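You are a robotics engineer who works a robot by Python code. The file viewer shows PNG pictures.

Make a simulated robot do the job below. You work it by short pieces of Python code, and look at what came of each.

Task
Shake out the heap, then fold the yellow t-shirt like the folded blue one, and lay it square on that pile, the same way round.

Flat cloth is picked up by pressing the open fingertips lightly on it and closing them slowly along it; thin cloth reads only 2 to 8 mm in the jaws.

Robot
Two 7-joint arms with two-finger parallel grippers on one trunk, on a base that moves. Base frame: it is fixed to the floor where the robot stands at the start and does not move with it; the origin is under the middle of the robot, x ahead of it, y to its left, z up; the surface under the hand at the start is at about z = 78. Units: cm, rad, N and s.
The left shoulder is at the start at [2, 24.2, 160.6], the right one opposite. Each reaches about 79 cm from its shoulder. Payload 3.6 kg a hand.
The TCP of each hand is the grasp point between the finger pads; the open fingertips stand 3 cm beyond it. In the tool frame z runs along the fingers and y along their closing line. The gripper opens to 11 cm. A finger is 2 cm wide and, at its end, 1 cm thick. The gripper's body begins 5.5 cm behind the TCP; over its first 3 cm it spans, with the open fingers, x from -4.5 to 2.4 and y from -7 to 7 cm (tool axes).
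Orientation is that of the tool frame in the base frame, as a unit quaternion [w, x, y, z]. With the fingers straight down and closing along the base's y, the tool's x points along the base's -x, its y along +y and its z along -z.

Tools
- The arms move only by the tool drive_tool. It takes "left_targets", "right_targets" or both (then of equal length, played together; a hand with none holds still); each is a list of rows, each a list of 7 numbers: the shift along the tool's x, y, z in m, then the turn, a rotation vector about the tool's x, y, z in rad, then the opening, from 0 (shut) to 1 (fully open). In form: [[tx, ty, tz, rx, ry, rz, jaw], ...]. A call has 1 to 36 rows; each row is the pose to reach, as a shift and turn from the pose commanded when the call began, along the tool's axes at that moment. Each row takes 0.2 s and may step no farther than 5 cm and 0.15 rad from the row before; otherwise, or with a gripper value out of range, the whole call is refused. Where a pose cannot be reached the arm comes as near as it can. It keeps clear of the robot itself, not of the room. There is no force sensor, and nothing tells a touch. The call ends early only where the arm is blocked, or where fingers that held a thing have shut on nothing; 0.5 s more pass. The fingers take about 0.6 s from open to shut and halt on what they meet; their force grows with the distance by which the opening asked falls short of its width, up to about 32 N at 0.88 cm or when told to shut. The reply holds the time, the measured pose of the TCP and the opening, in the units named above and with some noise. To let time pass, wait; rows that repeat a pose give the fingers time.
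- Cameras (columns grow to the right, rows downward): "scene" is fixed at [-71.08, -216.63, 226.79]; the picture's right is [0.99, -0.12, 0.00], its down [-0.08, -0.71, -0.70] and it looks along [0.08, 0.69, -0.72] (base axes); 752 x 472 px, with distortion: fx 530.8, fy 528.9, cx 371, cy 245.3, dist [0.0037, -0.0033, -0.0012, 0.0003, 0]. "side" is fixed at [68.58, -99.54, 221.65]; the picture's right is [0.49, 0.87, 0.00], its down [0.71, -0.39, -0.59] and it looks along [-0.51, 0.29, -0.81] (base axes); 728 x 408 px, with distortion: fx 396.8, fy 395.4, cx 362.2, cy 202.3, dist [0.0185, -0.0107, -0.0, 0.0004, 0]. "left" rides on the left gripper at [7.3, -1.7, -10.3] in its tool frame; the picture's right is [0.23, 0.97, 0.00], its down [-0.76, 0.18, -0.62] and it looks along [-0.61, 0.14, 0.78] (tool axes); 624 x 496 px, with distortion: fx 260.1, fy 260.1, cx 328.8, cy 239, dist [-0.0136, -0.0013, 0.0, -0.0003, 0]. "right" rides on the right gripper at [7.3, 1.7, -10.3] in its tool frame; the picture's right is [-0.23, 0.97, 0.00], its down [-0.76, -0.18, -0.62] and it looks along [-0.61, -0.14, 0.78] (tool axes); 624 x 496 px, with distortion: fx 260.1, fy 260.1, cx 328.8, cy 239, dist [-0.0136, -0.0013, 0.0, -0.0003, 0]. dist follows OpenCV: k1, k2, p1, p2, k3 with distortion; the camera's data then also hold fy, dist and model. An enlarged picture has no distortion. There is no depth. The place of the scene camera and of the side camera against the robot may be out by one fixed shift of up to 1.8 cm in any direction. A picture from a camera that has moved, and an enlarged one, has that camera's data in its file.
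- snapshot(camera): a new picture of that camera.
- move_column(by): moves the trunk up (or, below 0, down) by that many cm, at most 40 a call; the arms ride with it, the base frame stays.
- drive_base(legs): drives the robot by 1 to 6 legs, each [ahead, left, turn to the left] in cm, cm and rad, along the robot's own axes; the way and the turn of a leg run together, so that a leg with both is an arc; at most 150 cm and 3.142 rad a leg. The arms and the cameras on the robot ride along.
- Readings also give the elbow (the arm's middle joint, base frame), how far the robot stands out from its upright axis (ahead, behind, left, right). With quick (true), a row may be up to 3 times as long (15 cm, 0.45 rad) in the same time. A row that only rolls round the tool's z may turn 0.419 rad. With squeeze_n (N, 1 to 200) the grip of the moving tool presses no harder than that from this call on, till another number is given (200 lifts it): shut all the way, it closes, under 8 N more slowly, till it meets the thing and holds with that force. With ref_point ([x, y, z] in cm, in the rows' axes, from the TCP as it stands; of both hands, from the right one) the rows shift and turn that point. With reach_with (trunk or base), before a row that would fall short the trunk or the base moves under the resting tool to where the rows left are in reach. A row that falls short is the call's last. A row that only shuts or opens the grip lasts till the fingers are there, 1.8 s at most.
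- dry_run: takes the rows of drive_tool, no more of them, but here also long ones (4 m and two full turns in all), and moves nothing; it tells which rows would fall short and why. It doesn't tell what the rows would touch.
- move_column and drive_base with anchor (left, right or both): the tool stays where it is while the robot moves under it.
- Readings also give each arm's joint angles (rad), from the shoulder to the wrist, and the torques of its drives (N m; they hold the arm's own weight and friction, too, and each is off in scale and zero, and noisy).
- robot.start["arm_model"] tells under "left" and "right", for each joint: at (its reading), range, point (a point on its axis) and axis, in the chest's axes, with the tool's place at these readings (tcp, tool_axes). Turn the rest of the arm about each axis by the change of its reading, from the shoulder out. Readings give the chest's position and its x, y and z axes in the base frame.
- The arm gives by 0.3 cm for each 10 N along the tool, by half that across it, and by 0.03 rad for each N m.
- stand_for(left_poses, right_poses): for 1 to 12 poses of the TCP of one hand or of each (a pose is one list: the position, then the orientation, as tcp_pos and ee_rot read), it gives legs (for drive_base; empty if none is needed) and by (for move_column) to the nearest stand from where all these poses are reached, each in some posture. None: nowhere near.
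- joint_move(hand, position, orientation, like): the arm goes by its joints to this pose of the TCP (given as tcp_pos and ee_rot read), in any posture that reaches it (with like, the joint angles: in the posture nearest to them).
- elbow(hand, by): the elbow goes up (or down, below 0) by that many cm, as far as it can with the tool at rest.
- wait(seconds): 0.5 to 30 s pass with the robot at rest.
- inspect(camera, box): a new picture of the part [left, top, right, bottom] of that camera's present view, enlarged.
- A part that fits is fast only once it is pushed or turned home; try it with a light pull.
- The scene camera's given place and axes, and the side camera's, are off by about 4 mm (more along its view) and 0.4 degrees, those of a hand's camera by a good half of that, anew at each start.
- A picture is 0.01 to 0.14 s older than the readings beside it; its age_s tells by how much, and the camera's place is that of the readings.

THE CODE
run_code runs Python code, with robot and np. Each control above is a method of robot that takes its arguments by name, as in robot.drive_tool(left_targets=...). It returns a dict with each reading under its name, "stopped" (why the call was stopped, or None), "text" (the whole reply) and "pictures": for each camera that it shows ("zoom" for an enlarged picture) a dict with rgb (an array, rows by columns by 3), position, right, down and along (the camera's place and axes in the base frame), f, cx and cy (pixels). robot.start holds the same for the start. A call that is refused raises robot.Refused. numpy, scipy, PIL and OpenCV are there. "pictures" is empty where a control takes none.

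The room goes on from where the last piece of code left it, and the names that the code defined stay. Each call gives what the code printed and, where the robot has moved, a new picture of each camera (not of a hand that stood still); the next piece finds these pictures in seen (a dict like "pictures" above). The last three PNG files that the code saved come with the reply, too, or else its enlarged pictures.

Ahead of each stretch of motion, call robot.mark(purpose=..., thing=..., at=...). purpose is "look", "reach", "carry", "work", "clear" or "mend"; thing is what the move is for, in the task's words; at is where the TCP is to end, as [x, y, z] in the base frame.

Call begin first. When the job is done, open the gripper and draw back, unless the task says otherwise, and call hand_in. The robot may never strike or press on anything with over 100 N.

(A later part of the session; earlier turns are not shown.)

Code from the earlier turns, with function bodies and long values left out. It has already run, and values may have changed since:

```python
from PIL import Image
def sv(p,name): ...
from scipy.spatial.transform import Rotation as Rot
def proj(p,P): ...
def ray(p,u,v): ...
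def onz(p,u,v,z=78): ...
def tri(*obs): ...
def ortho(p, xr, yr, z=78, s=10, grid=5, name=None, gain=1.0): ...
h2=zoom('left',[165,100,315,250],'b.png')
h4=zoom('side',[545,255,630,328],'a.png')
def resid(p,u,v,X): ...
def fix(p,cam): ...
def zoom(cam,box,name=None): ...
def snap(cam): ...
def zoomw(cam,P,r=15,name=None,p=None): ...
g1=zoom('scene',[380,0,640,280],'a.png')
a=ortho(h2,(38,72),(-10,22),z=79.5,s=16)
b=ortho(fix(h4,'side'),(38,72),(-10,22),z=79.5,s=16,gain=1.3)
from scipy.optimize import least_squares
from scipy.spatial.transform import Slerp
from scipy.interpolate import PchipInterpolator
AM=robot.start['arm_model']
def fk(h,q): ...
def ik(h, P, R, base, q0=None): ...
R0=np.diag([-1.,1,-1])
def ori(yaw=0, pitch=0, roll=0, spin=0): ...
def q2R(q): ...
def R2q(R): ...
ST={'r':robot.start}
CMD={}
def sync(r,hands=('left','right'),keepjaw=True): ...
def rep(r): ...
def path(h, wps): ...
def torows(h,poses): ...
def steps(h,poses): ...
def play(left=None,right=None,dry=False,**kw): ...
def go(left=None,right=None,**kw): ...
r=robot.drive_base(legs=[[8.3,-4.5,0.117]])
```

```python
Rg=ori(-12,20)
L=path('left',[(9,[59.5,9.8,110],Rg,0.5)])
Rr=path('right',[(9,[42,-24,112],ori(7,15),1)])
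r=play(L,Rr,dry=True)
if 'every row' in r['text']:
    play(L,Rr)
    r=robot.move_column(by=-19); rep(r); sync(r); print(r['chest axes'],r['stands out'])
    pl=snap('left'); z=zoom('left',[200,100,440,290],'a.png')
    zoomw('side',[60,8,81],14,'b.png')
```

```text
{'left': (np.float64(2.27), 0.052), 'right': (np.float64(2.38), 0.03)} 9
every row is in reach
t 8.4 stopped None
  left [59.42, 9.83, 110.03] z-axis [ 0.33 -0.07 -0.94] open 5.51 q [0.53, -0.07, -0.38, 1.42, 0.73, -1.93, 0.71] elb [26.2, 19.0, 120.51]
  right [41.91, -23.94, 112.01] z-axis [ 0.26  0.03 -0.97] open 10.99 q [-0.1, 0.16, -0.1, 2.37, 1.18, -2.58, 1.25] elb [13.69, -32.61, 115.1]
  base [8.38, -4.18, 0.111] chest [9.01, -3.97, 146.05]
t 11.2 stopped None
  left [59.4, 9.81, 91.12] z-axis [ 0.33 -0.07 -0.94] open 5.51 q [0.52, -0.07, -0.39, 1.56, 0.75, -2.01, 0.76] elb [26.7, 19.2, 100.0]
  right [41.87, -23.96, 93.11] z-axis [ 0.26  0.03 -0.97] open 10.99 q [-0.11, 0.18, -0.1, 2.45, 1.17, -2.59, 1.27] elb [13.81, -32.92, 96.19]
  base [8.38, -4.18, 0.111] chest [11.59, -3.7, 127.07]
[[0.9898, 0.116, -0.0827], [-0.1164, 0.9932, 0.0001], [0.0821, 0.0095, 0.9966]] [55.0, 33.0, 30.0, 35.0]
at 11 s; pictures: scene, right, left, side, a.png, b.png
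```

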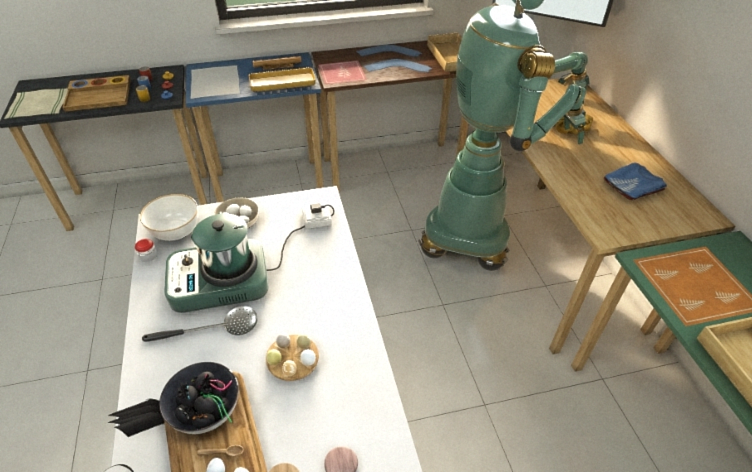

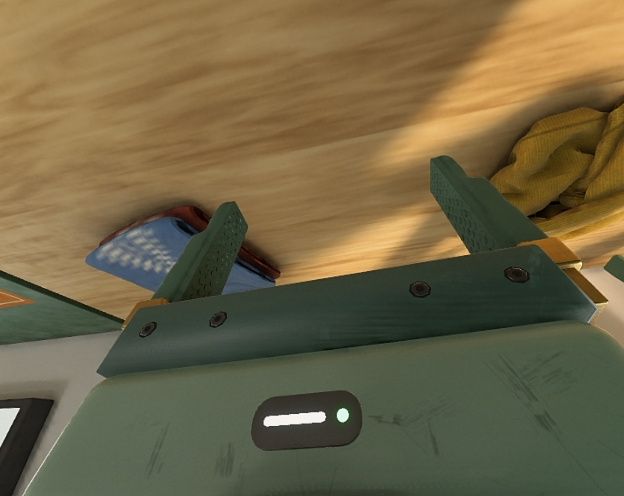

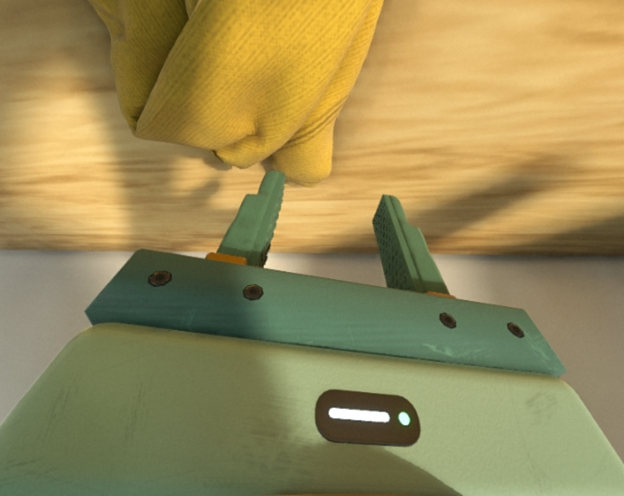

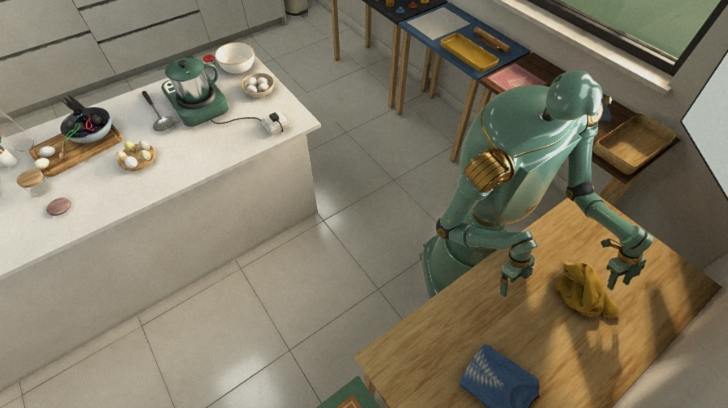

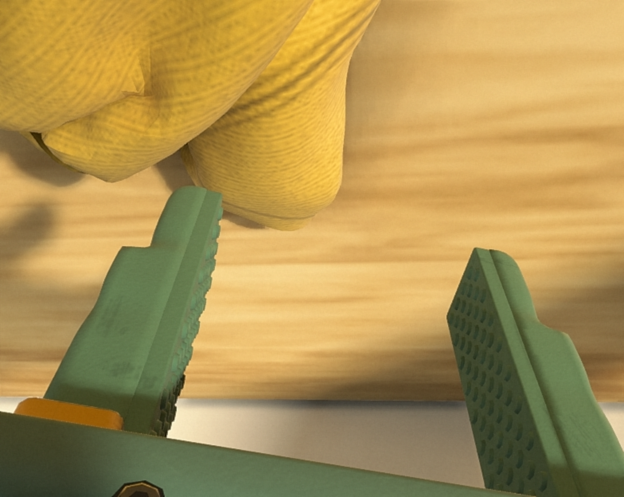

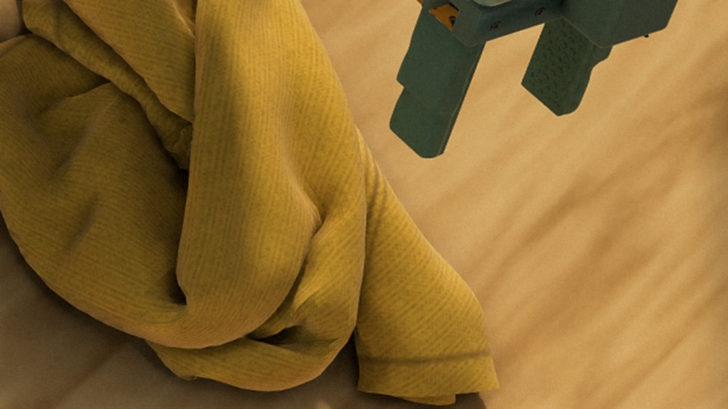

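```python
def tip2tcp(tip,R): return np.array(tip,float)-3*R[:,2]
Pg=tip2tcp([63.8,8.4,78.6],Rg)
go(left=[(4,Pg+[0,0,4],Rg,0.5),(4,Pg,Rg,0.5)])
zoom('left',[200,100,440,290],'a.png')
go(left=[(6,None,None,0.0),(1,None,None,0)])
zoom('left',[200,100,440,290],'b.png')
zoomw('side',[60,8,81],14,'c.png')
```

```text
t 13.3 stopped None
  left [62.8, 8.51, 81.75] z-axis [ 0.34 -0.08 -0.94] open 5.51 q [0.62, -0.05, -0.52, 1.1, 0.59, -1.48, 0.58] elb [29.09, 19.6, 101.6]
  right [41.87, -23.97, 93.02] z-axis [ 0.26  0.03 -0.97] open 10.99 q [-0.11, 0.18, -0.11, 2.45, 1.17, -2.58, 1.26] elb [13.8, -33.0, 96.21]
  base [8.38, -4.18, 0.111] chest [11.56, -3.71, 127.08]
t 20.7 stopped None
  left [62.81, 8.51, 81.74] z-axis [ 0.34 -0.08 -0.94] open 0.89 q [0.62, -0.05, -0.52, 1.09, 0.6, -1.48, 0.58] elb [29.22, 19.62, 101.62]
  right [41.86, -23.99, 93.02] z-axis [ 0.26  0.03 -0.97] open 10.99 q [-0.11, 0.18, -0.11, 2.45, 1.17, -2.58, 1.26] elb [13.8, -33.0, 96.21]
  base [8.38, -4.18, 0.111] chest [11.55, -3.73, 127.06]
at 21 s; pictures: scene, left, side, a.png, b.png, c.png
```

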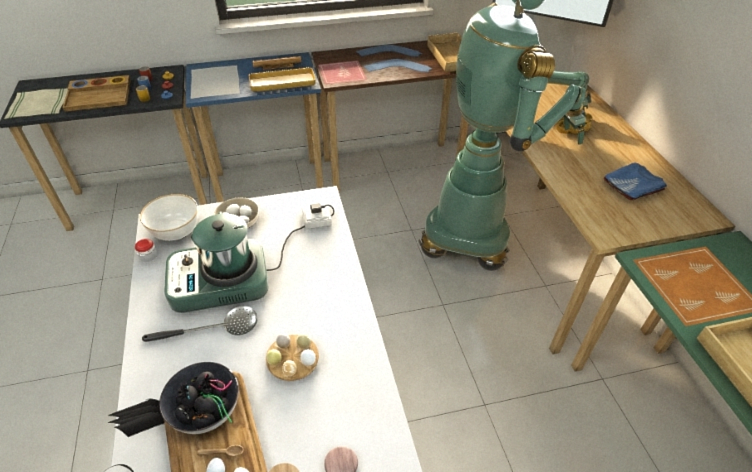

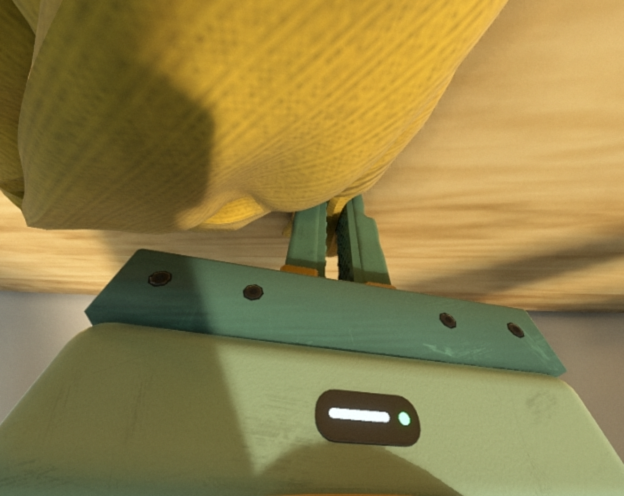

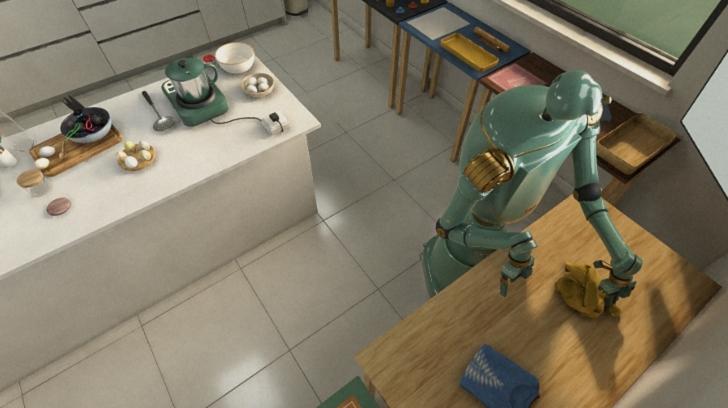

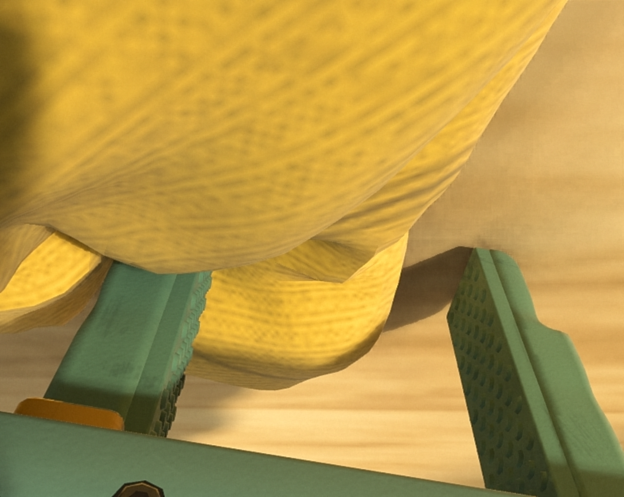

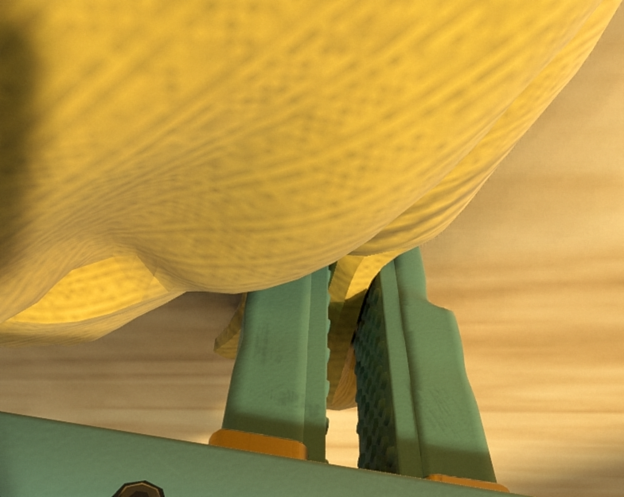

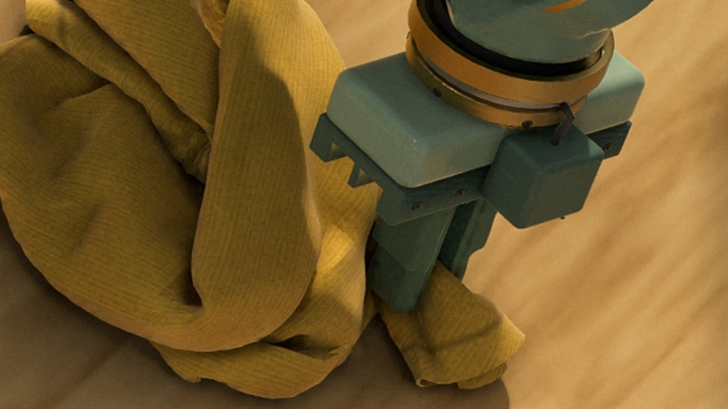

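```python
robot.mark(purpose='work',thing='yellow t-shirt: lift and shake out the heap',at=[53,11,136])
Rh=ori(7,15,0,80)
L=path('left',[(3,[63,9.5,87],ori(-12,15),0),(13,[54,11,100],Rh,0)])
r=play(L,dry=True)
if 'every row' in r['text']:
    play(L)
    r=robot.move_column(by=36); rep(r); sync(r)
    zoomw('side',[53,8,108],45,'a.png'); zoomw('scene',[53,8,108],50,'b.png')
```

```text
{'left': (np.float64(2.07), 0.132)} 16
left hand would fall short: row 16 (row 16: the arm would meet the robot's body; short by 0.7 cm and 0.07 rad; the last pose is in reach with the trunk moved by -5.0 cm; with reach_with the robot looks for a place from which the rows are in reach)
at 21 s; pictures: scene, side
```

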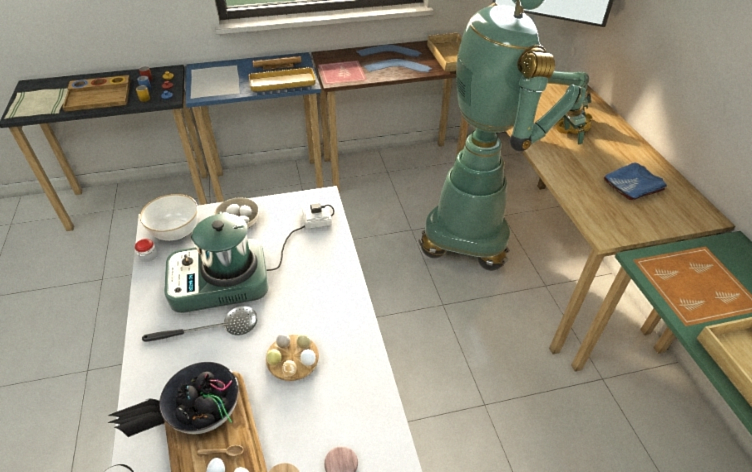

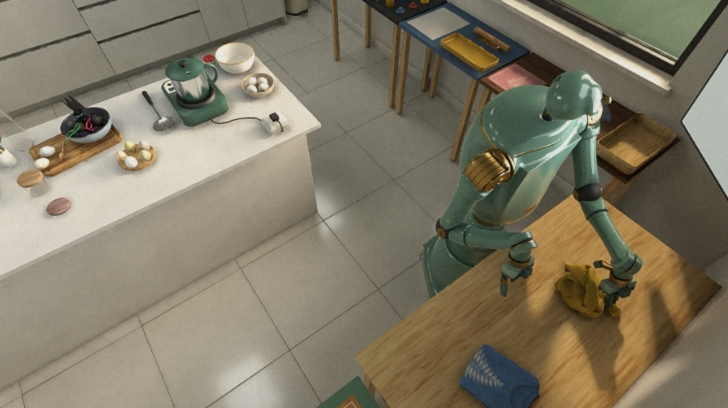

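```python
Rh=ori(7,30,0,80)
L=path('left',[(3,[63,9.5,87],ori(-12,18),0),(13,[57,12,98],Rh,0)])
r=play(L,dry=True)
if 'every row' in r['text']:
    play(L)
    r=robot.move_column(by=37); rep(r); sync(r)
    zoomw('side',[53,8,108],45,'a.png'); zoomw('scene',[53,8,108],50,'b.png')
```

```text
{'left': (np.float64(2.11), 0.132)} 16
every row is in reach
t 24.4 stopped None
  left [57.0, 12.02, 97.92] z-axis [ 0.49  0.06 -0.87] open 0.52 q [0.41, -0.16, -0.33, 1.88, 0.54, -2.17, 2.41] elb [23.8, 16.18, 98.79]
  right [41.9, -23.97, 92.98] z-axis [ 0.26  0.03 -0.97] open 10.99 q [-0.12, 0.18, -0.11, 2.45, 1.16, -2.58, 1.26] elb [13.8, -33.0, 96.21]
  base [8.38, -4.18, 0.111] chest [11.6, -3.7, 127.1]
t 29.4 stopped None
  left [57.06, 12.0, 134.82] z-axis [ 0.5   0.06 -0.87] open 0.52 q [0.41, -0.14, -0.32, 1.76, 0.55, -2.09, 2.4] elb [23.1, 16.8, 136.99]
  right [41.92, -23.91, 129.92] z-axis [ 0.26  0.03 -0.97] open 10.99 q [-0.1, 0.17, -0.11, 2.35, 1.18, -2.58, 1.25] elb [13.7, -32.81, 133.1]
  base [8.38, -4.18, 0.111] chest [8.69, -4.02, 164.05]
at 30 s; pictures: scene, right, left, side, a.png, b.png
```

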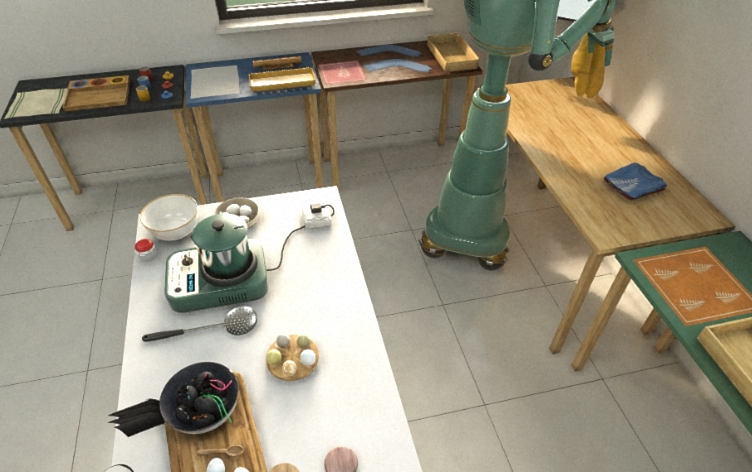

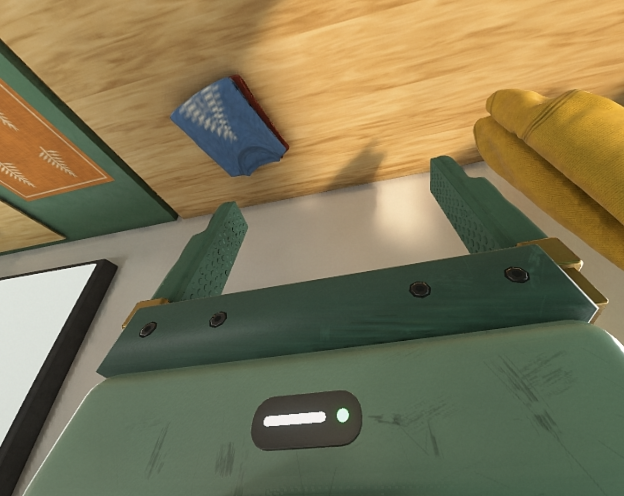

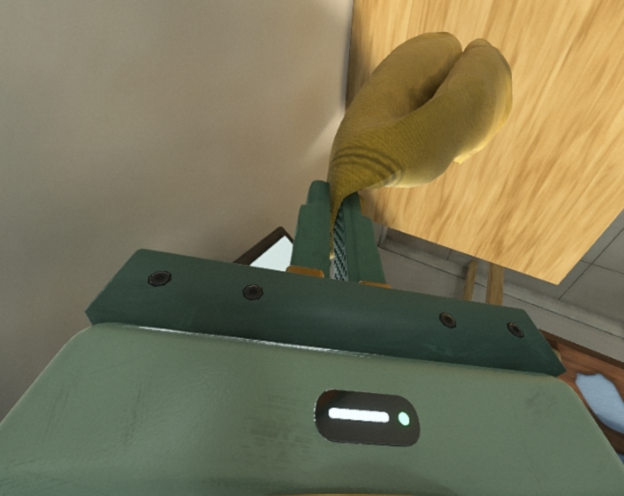

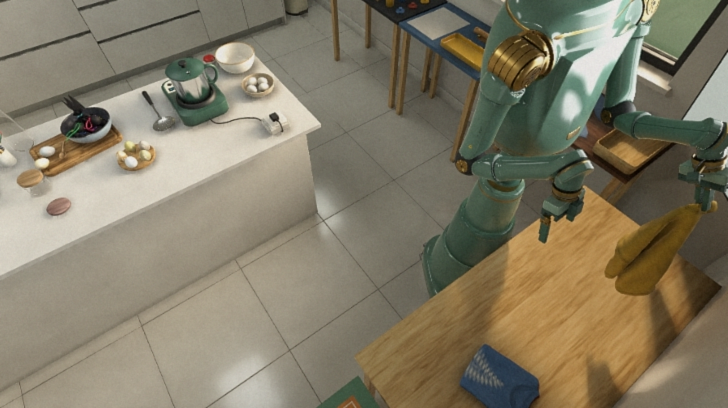

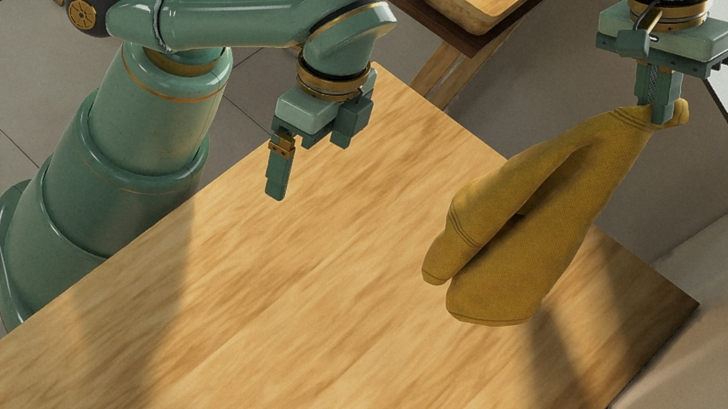

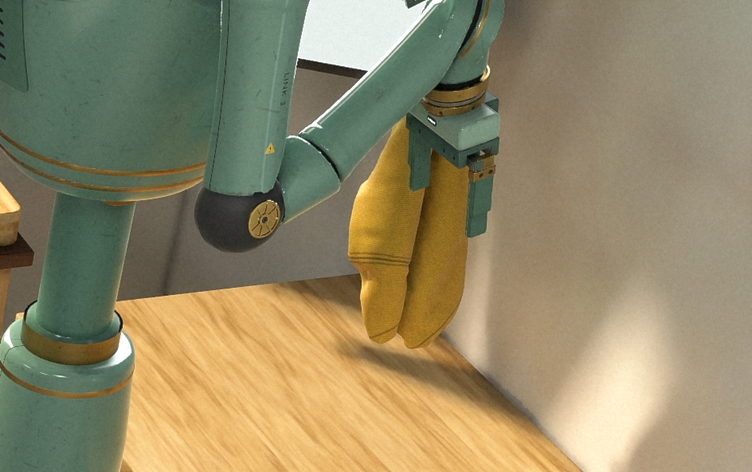

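```python
k1=zoom('side',[590,195,728,300],'a.png')
k2=zoom('scene',[555,30,625,105],'b.png')
k3=zoom('right',[464,70,624,270],'c.png')
k4=zoom('left',[320,20,530,200])
```

```text
at 30 s; pictures: a.png, b.png, c.png
```

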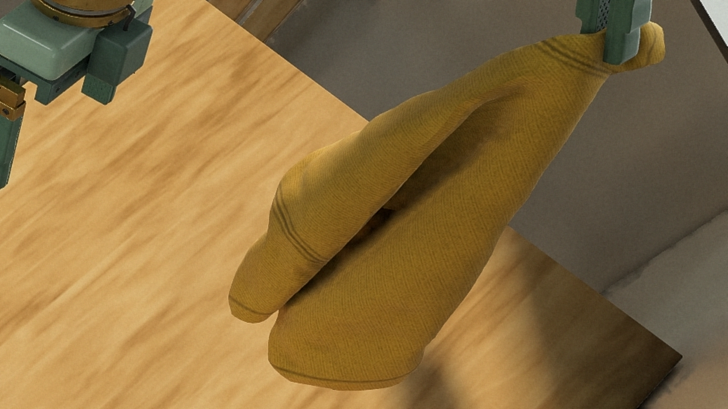

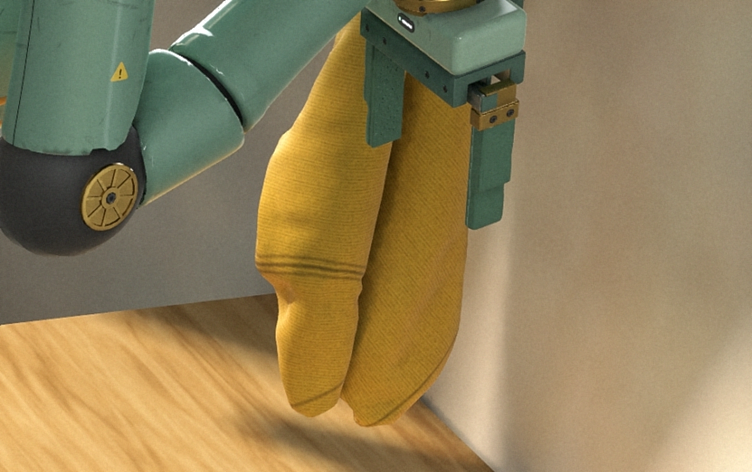

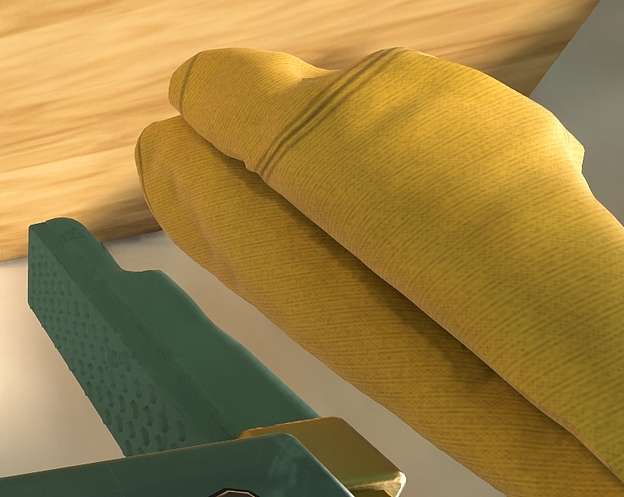

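```python
print('seam L',tri((k1,277,190),(k2,257,265),(k3,395,50)))
print('seam R',tri((k1,327,260),(k2,362,275),(k3,260,172)))
print('cuff',tri((k1,250,320),(k2,312,415),(k3,170,95)))
print('hem low',tri((k1,285,375),(k2,368,425),(k3,138,150)))
print('bump',tri((k1,365,125),(k2,285,135),(k3,575,160)))
k4=zoom('left',[320,20,530,200],'a.png')
k5=zoom('scene',[570,45,615,102],'b.png')
k6=zoom('side',[595,215,675,295],'c.png')
```

```text
seam L (array([ 50.39,   9.15, 104.14]), [0.21, 0.0, 0.21])
seam R (array([ 57.24,   6.08, 104.48]), [0.47, 0.11, 0.49])
cuff (array([56.96,  5.27, 93.4 ]), [0.31, 0.58, 0.64])
hem low (array([61.93,  5.07, 92.16]), [0.13, 0.68, 0.58])
bump (array([ 51.14,  11.72, 113.51]), [0.09, 0.3, 0.38])
at 30 s; pictures: a.png, b.png, c.png
```

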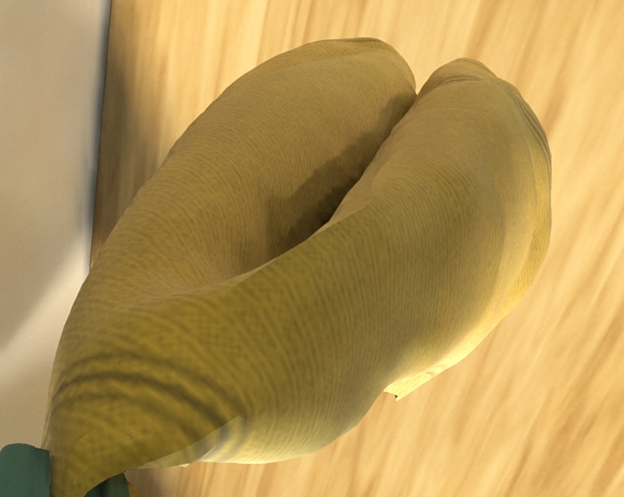

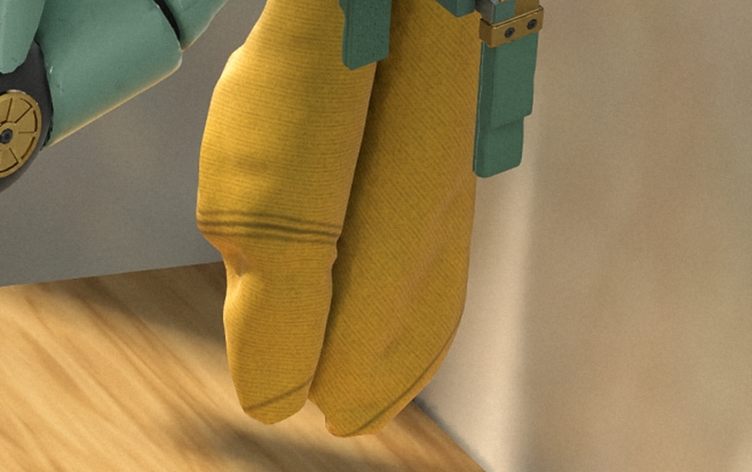

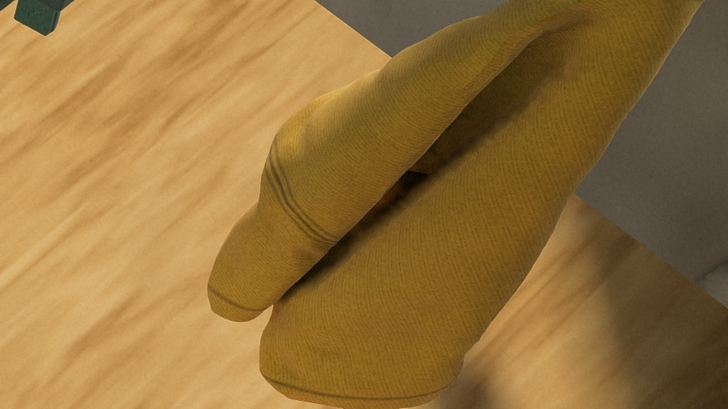

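```python
def chestbase():
    r=ST['r']; c=r['chest position']; return (c[0],c[1],r['robot x, y, heading'][2],c[2])
B=chestbase(); qL=ST['r']['left_joint angles']; qR=ST['r']['right_joint angles']
for PL,RL in [([60,-4,142],ori(0,38,0,100)),([61,-6,143],ori(-5,40,0,110)),([60,-6,141],ori(7,35,0,90))]:
    print(PL,ik('left',PL,RL,B,qL))
    tgt=np.array(PL)+[-4.5,-4.5,-30.5]
    for yaw,pit in [(0,70),(10,70),(0,80)]:
        R=ori(yaw,pit); print('   ',yaw,pit,ik('right',tgt,R,B,qR),ik('right',tgt-9*R[:,2],R,B,qR))
    play(path('left',[(10,PL,RL,0)]),path('right',[(10,tgt-ori(5,70)[:,2]*12+[0,-3,0],ori(5,70),0.8)]),dry=True)
```

```text
[60, -4, 142] (array([ 0.61, -0.37, -0.56,  1.52,  0.38, -2.  ,  2.87]), 0.0)
    0 70 (array([ 0.45,  0.17, -1.43,  0.99, -0.56, -1.24,  2.41]), 0.0) (array([ 0.29,  0.3 , -1.41,  1.4 , -0.52, -1.5 ,  2.33]), 0.0)
    10 70 (array([ 0.46,  0.26, -1.47,  1.06, -0.68, -1.07,  2.38]), 0.0) (array([ 0.29,  0.43, -1.41,  1.48, -0.65, -1.27,  2.25]), 0.0)
    0 80 (array([ 0.5 ,  0.07, -1.62,  0.76, -0.6 , -1.39,  2.73]), 0.0) (array([ 0.35,  0.22, -1.59,  1.15, -0.58, -1.65,  2.65]), 0.0)
{'left': (np.float64(1.78), 0.029), 'right': (np.float64(1.85), 0.096)} 10
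left hand would fall short: row 10 (row 10: the arm would meet the robot's body; short by 0.3 cm and 0.0 rad; another posture of the arm reaches the last pose; with reach_with the robot looks for a place from which the rows are in reach)
[61, -6, 143] (array([ 0.65, -0.37, -0.58,  1.47,  0.4 , -1.92,  2.97]), 0.05)
    0 70 (array([ 0.44,  0.24, -1.37,  1.08, -0.57, -1.21,  2.35]), 0.0) (array([ 0.27,  0.36, -1.35,  1.47, -0.53, -1.45,  2.28]), 0.0)
    10 70 (array([ 0.45,  0.32, -1.4 ,  1.13, -0.7 , -1.03,  2.32]), 0.0) (array([ 0.26,  0.49, -1.34,  1.54, -0.67, -1.21,  2.2 ]), 0.0)
    0 80 (array([ 0.5 ,  0.16, -1.57,  0.87, -0.62, -1.38,  2.68]), 0.0) (array([ 0.34,  0.29, -1.55,  1.24, -0.6 , -1.62,  2.6 ]), 0.0)
{'left': (np.float64(2.02), 0.041), 'right': (np.float64(1.67), 0.096)} 10
left hand would fall short: row 9, 10 (row 9: the arm would meet the robot's body; short by 0.6 cm and 0.017 rad; another posture of the arm reaches the last pose; with reach_with the robot looks for a place from which the rows are in reach)
[60, -6, 141] (array([ 0.7 , -0.37, -0.66,  1.37,  0.46, -2.07,  2.97]), 0.0)
    0 70 (array([ 0.44,  0.2 , -1.44,  0.97, -0.59, -1.22,  2.46]), 0.0) (array([ 0.28,  0.34, -1.41,  1.39, -0.55, -1.46,  2.36]), 0.0)
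    10 70 (array([ 0.47,  0.29, -1.49,  1.04, -0.72, -1.06,  2.44]), 0.0) (array([ 0.28,  0.46, -1.42,  1.46, -0.69, -1.25,  2.3 ]), 0.0)
    0 80 (array([ 0.49,  0.1 , -1.64,  0.73, -0.62, -1.38,  2.78]), 0.0) (array([ 0.34,  0.25, -1.59,  1.14, -0.6 , -1.63,  2.69]), 0.0)
{'left': (np.float64(1.93), 0.02), 'right': (np.float64(1.81), 0.096)} 10
left hand would fall short: row 10 (row 10: the arm would meet the robot's body; short by 2.0 cm and 0.017 rad; another posture of the arm reaches the last pose; with reach_with the robot looks for a place from which the rows are in reach)
at 30 s; pictures: scene, side
```

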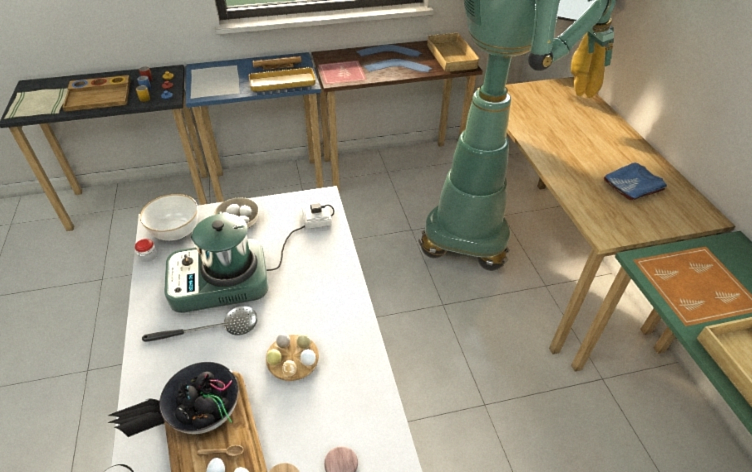

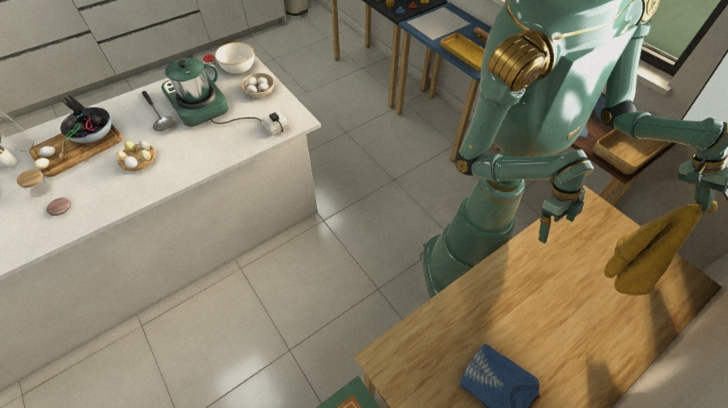

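```python
robot.mark(purpose='reach',thing='yellow t-shirt, its free shoulder',at=[54,-5,110])
PL=[59,-1,141];RL=ori(0,36,0,97)
L=path('left',[(3,[57.3,10,135.8],ori(6,31,0,83),0),(7,[58.8,0.5,140.3],ori(1,35,0,95),0),(3,PL,RL,0)])
Rr=path('right',[(13,[42,-8,114.5],ori(5,70),0.8)])
r=play(L,Rr,dry=True)
if 'every row' in r['text']:
    play(L,Rr)
    k1=zoomw('side',[56,-2,118],30,'a.png'); k2=zoomw('scene',[56,-2,118],36,'b.png'); k3=zoom('right',[180,90,500,345],'c.png')
```

```text
{'left': (np.float64(1.84), 0.023), 'right': (np.float64(1.7), 0.074)} 13
every row is in reach
t 33.2 stopped None
  left [58.92, -0.99, 141.08] z-axis [ 0.59 -0.   -0.81] open 0.52 q [0.62, -0.23, -0.62, 1.61, 0.58, -2.1, 2.93] elb [28.11, 13.7, 141.08]
  right [41.94, -7.97, 114.66] z-axis [ 0.94  0.08 -0.34] open 8.7 q [-0.22, 0.15, -0.81, 1.5, -1.2, -0.95, 1.96] elb [8.99, -31.01, 133.2]
  base [8.38, -4.18, 0.111] chest [8.63, -4.06, 164.07]
at 34 s; pictures: scene, right, left, side, a.png, b.png, c.png
```

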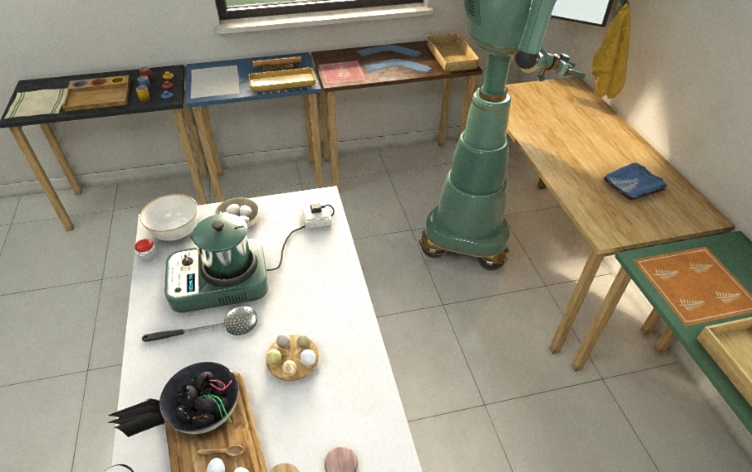

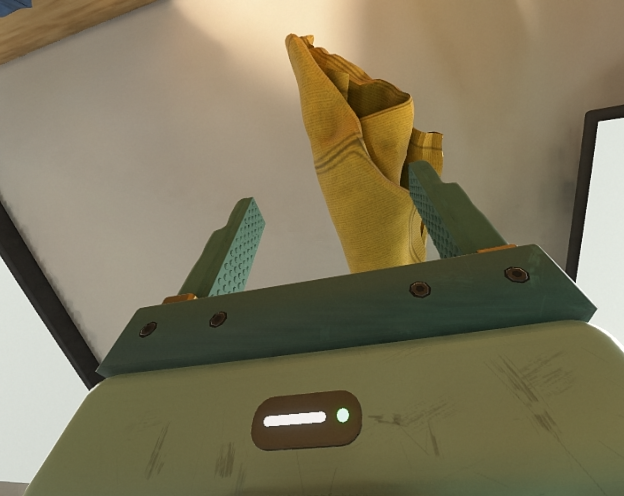

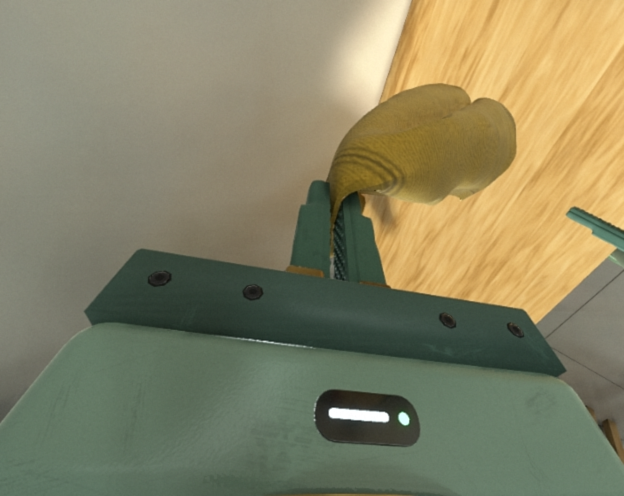

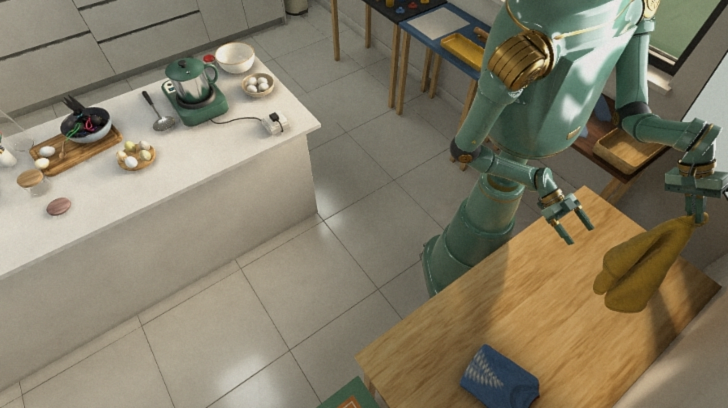

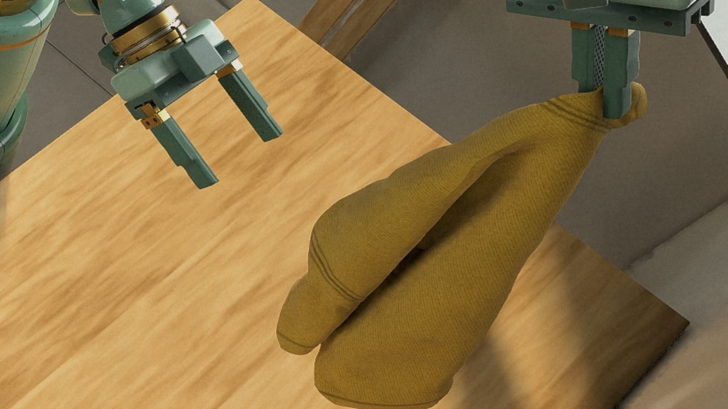

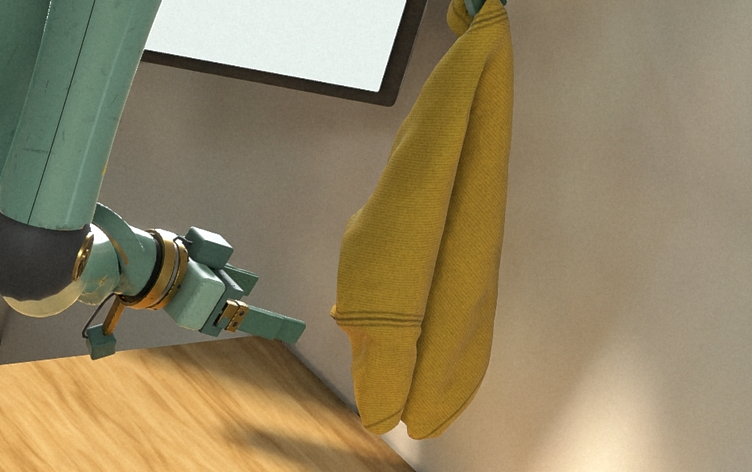

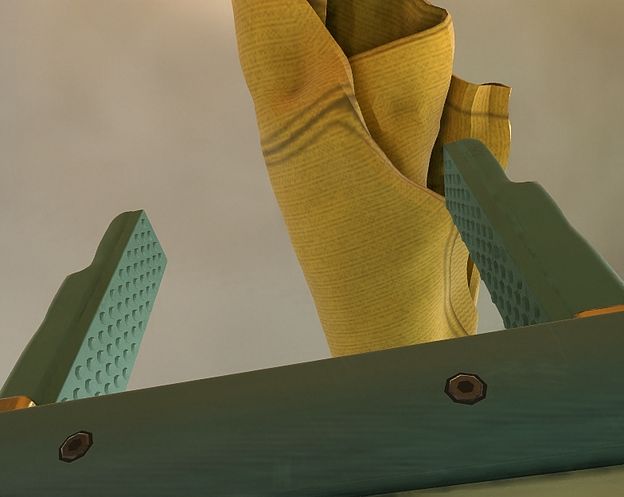

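```python
print('seam end',tri((k2,333,313),(k3,360,118)), tri((k1,313,238),(k2,333,313),(k3,360,118)))
print('seam other',tri((k1,363,302),(k2,420,322),(k3,264,158)))
print('neck',tri((k2,345,228),(k3,447,205)))
k4=zoom('right',[270,20,460,200],'a.png')
k5=zoom('left',[400,70,540,220],'b.png')
```

```text
seam end (array([ 52.8 ,  -4.27, 111.44]), [0.21, 0.21]) (array([ 53.22,  -4.53, 111.1 ]), [1.01, 0.44, 0.68])
seam other (array([ 60.13,  -8.61, 112.47]), [0.7, 0.72, 0.48])
neck (array([ 5.4270e+01, -6.0000e-02,  1.1706e+02]), [0.67, 0.67])
at 34 s; pictures: a.png, b.png
```

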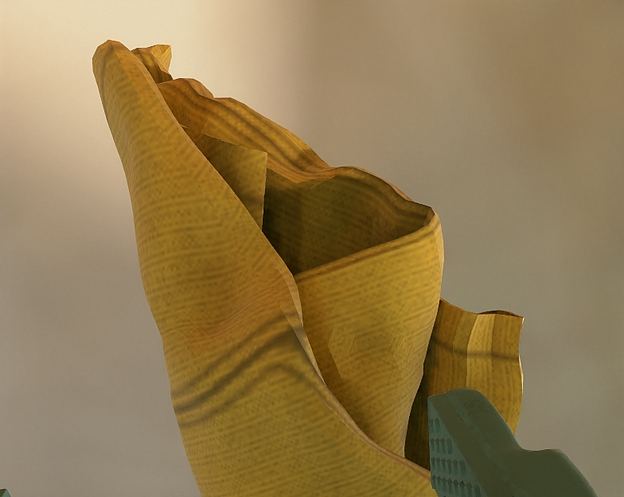

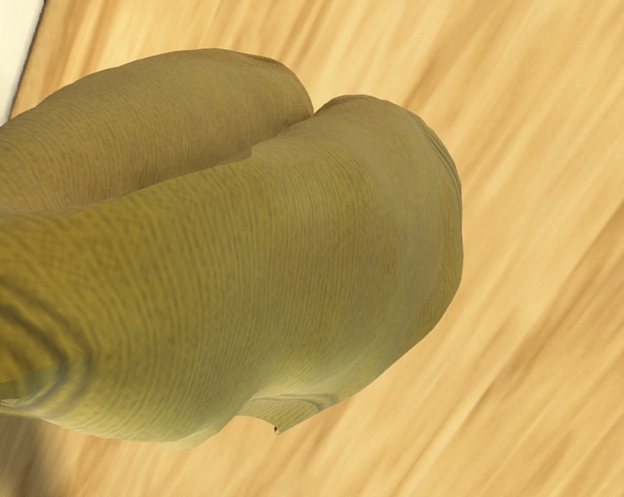

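```python
Rg=ori(-12,64); Pg=tip2tcp([55.7,-6.0,110.3],Rg)
Rr=path('right',[(5,Pg-4.5*Rg[:,2]+[0,0,-0.7],Rg,0.7),(4,Pg,Rg,0.7)])
r=play(None,Rr,dry=True)
if 'every row' in r['text']:
    play(None,Rr)
    k1=zoomw('side',[54,-5,112],16,'a.png'); k2=zoomw('scene',[54,-5,112],18,'b.png'); k3=zoom('right',[200,90,480,313],'c.png')
```

```text
{'right': (np.float64(1.99), 0.063)} 9
every row is in reach
t 36.8 stopped None
  left [58.97, -0.97, 141.06] z-axis [ 0.59 -0.   -0.81] open 0.52 q [0.62, -0.23, -0.62, 1.61, 0.59, -2.1, 2.93] elb [28.11, 13.7, 141.08]
  right [53.07, -5.44, 111.82] z-axis [ 0.88 -0.18 -0.44] open 7.81 q [0.22, -0.07, -0.89, 0.97, -0.79, -1.22, 2.14] elb [21.31, -22.31, 134.2]
  base [8.39, -4.18, 0.111] chest [8.69, -4.06, 164.03]
at 37 s; pictures: scene, right, side, a.png, b.png, c.png
```

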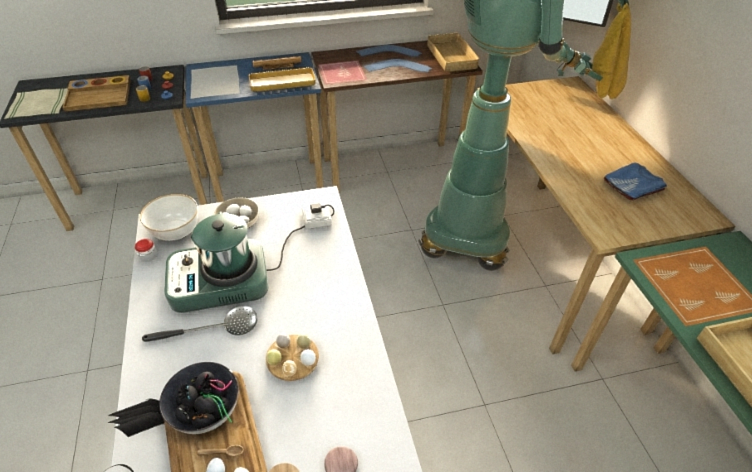

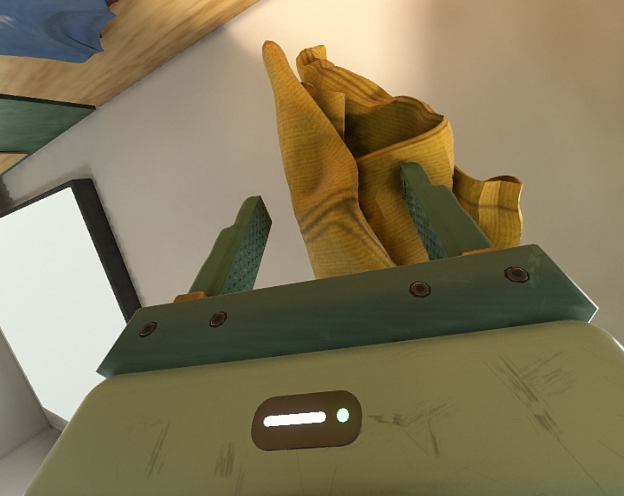

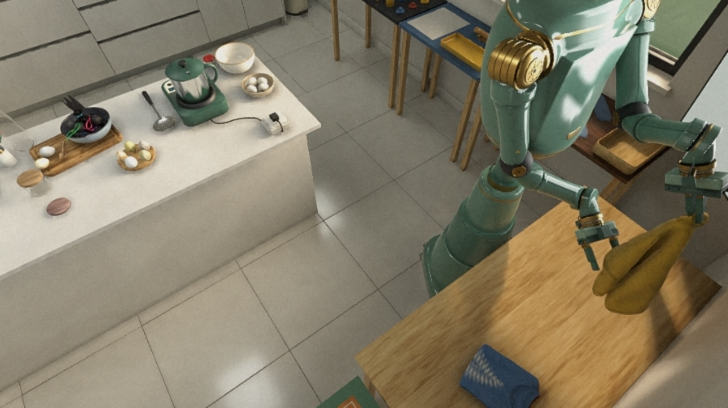

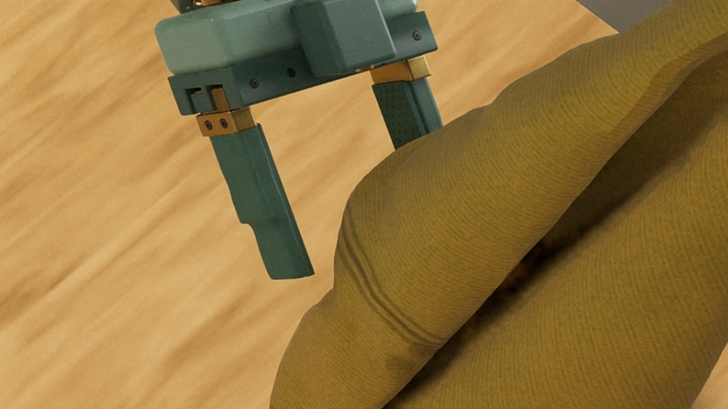

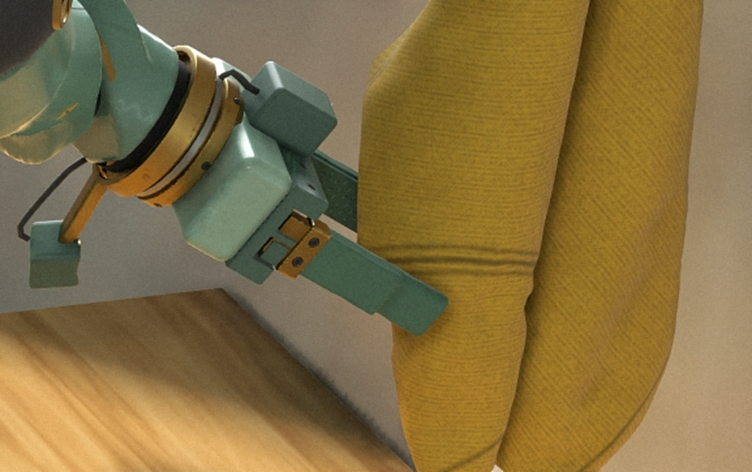

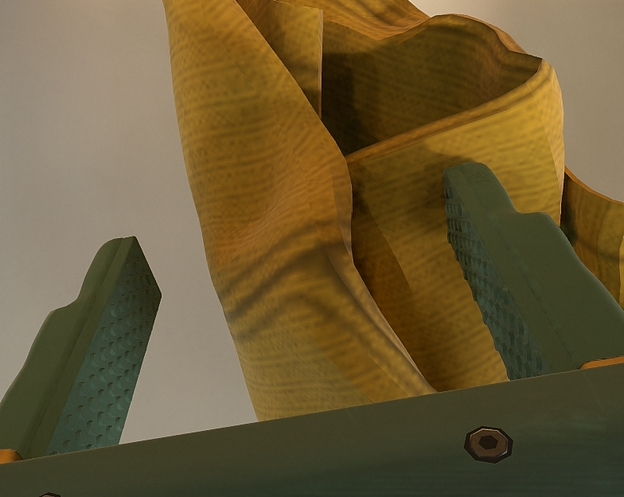

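```python
go(right=[(5,Pg+[0,-0.5,0.7],None,0.0),(1,None,None,0)])
k1=zoomw('side',[54,-5,112],16,'a.png'); k2=zoomw('scene',[54,-5,112],18,'b.png'); k3=zoom('right',[200,90,480,313],'c.png')
```

```text
t 40.5 stopped None
  left [58.95, -0.96, 141.07] z-axis [ 0.59 -0.   -0.81] open 0.52 q [0.62, -0.23, -0.62, 1.61, 0.58, -2.1, 2.93] elb [28.11, 13.7, 141.08]
  right [53.02, -5.89, 112.45] z-axis [ 0.88 -0.19 -0.44] open 0.3 q [0.2, -0.05, -0.88, 1.03, -0.77, -1.23, 2.1] elb [20.91, -23.01, 134.01]
  base [8.38, -4.18, 0.111] chest [8.66, -4.04, 164.03]
at 41 s; pictures: scene, right, side, a.png, b.png, c.png
```

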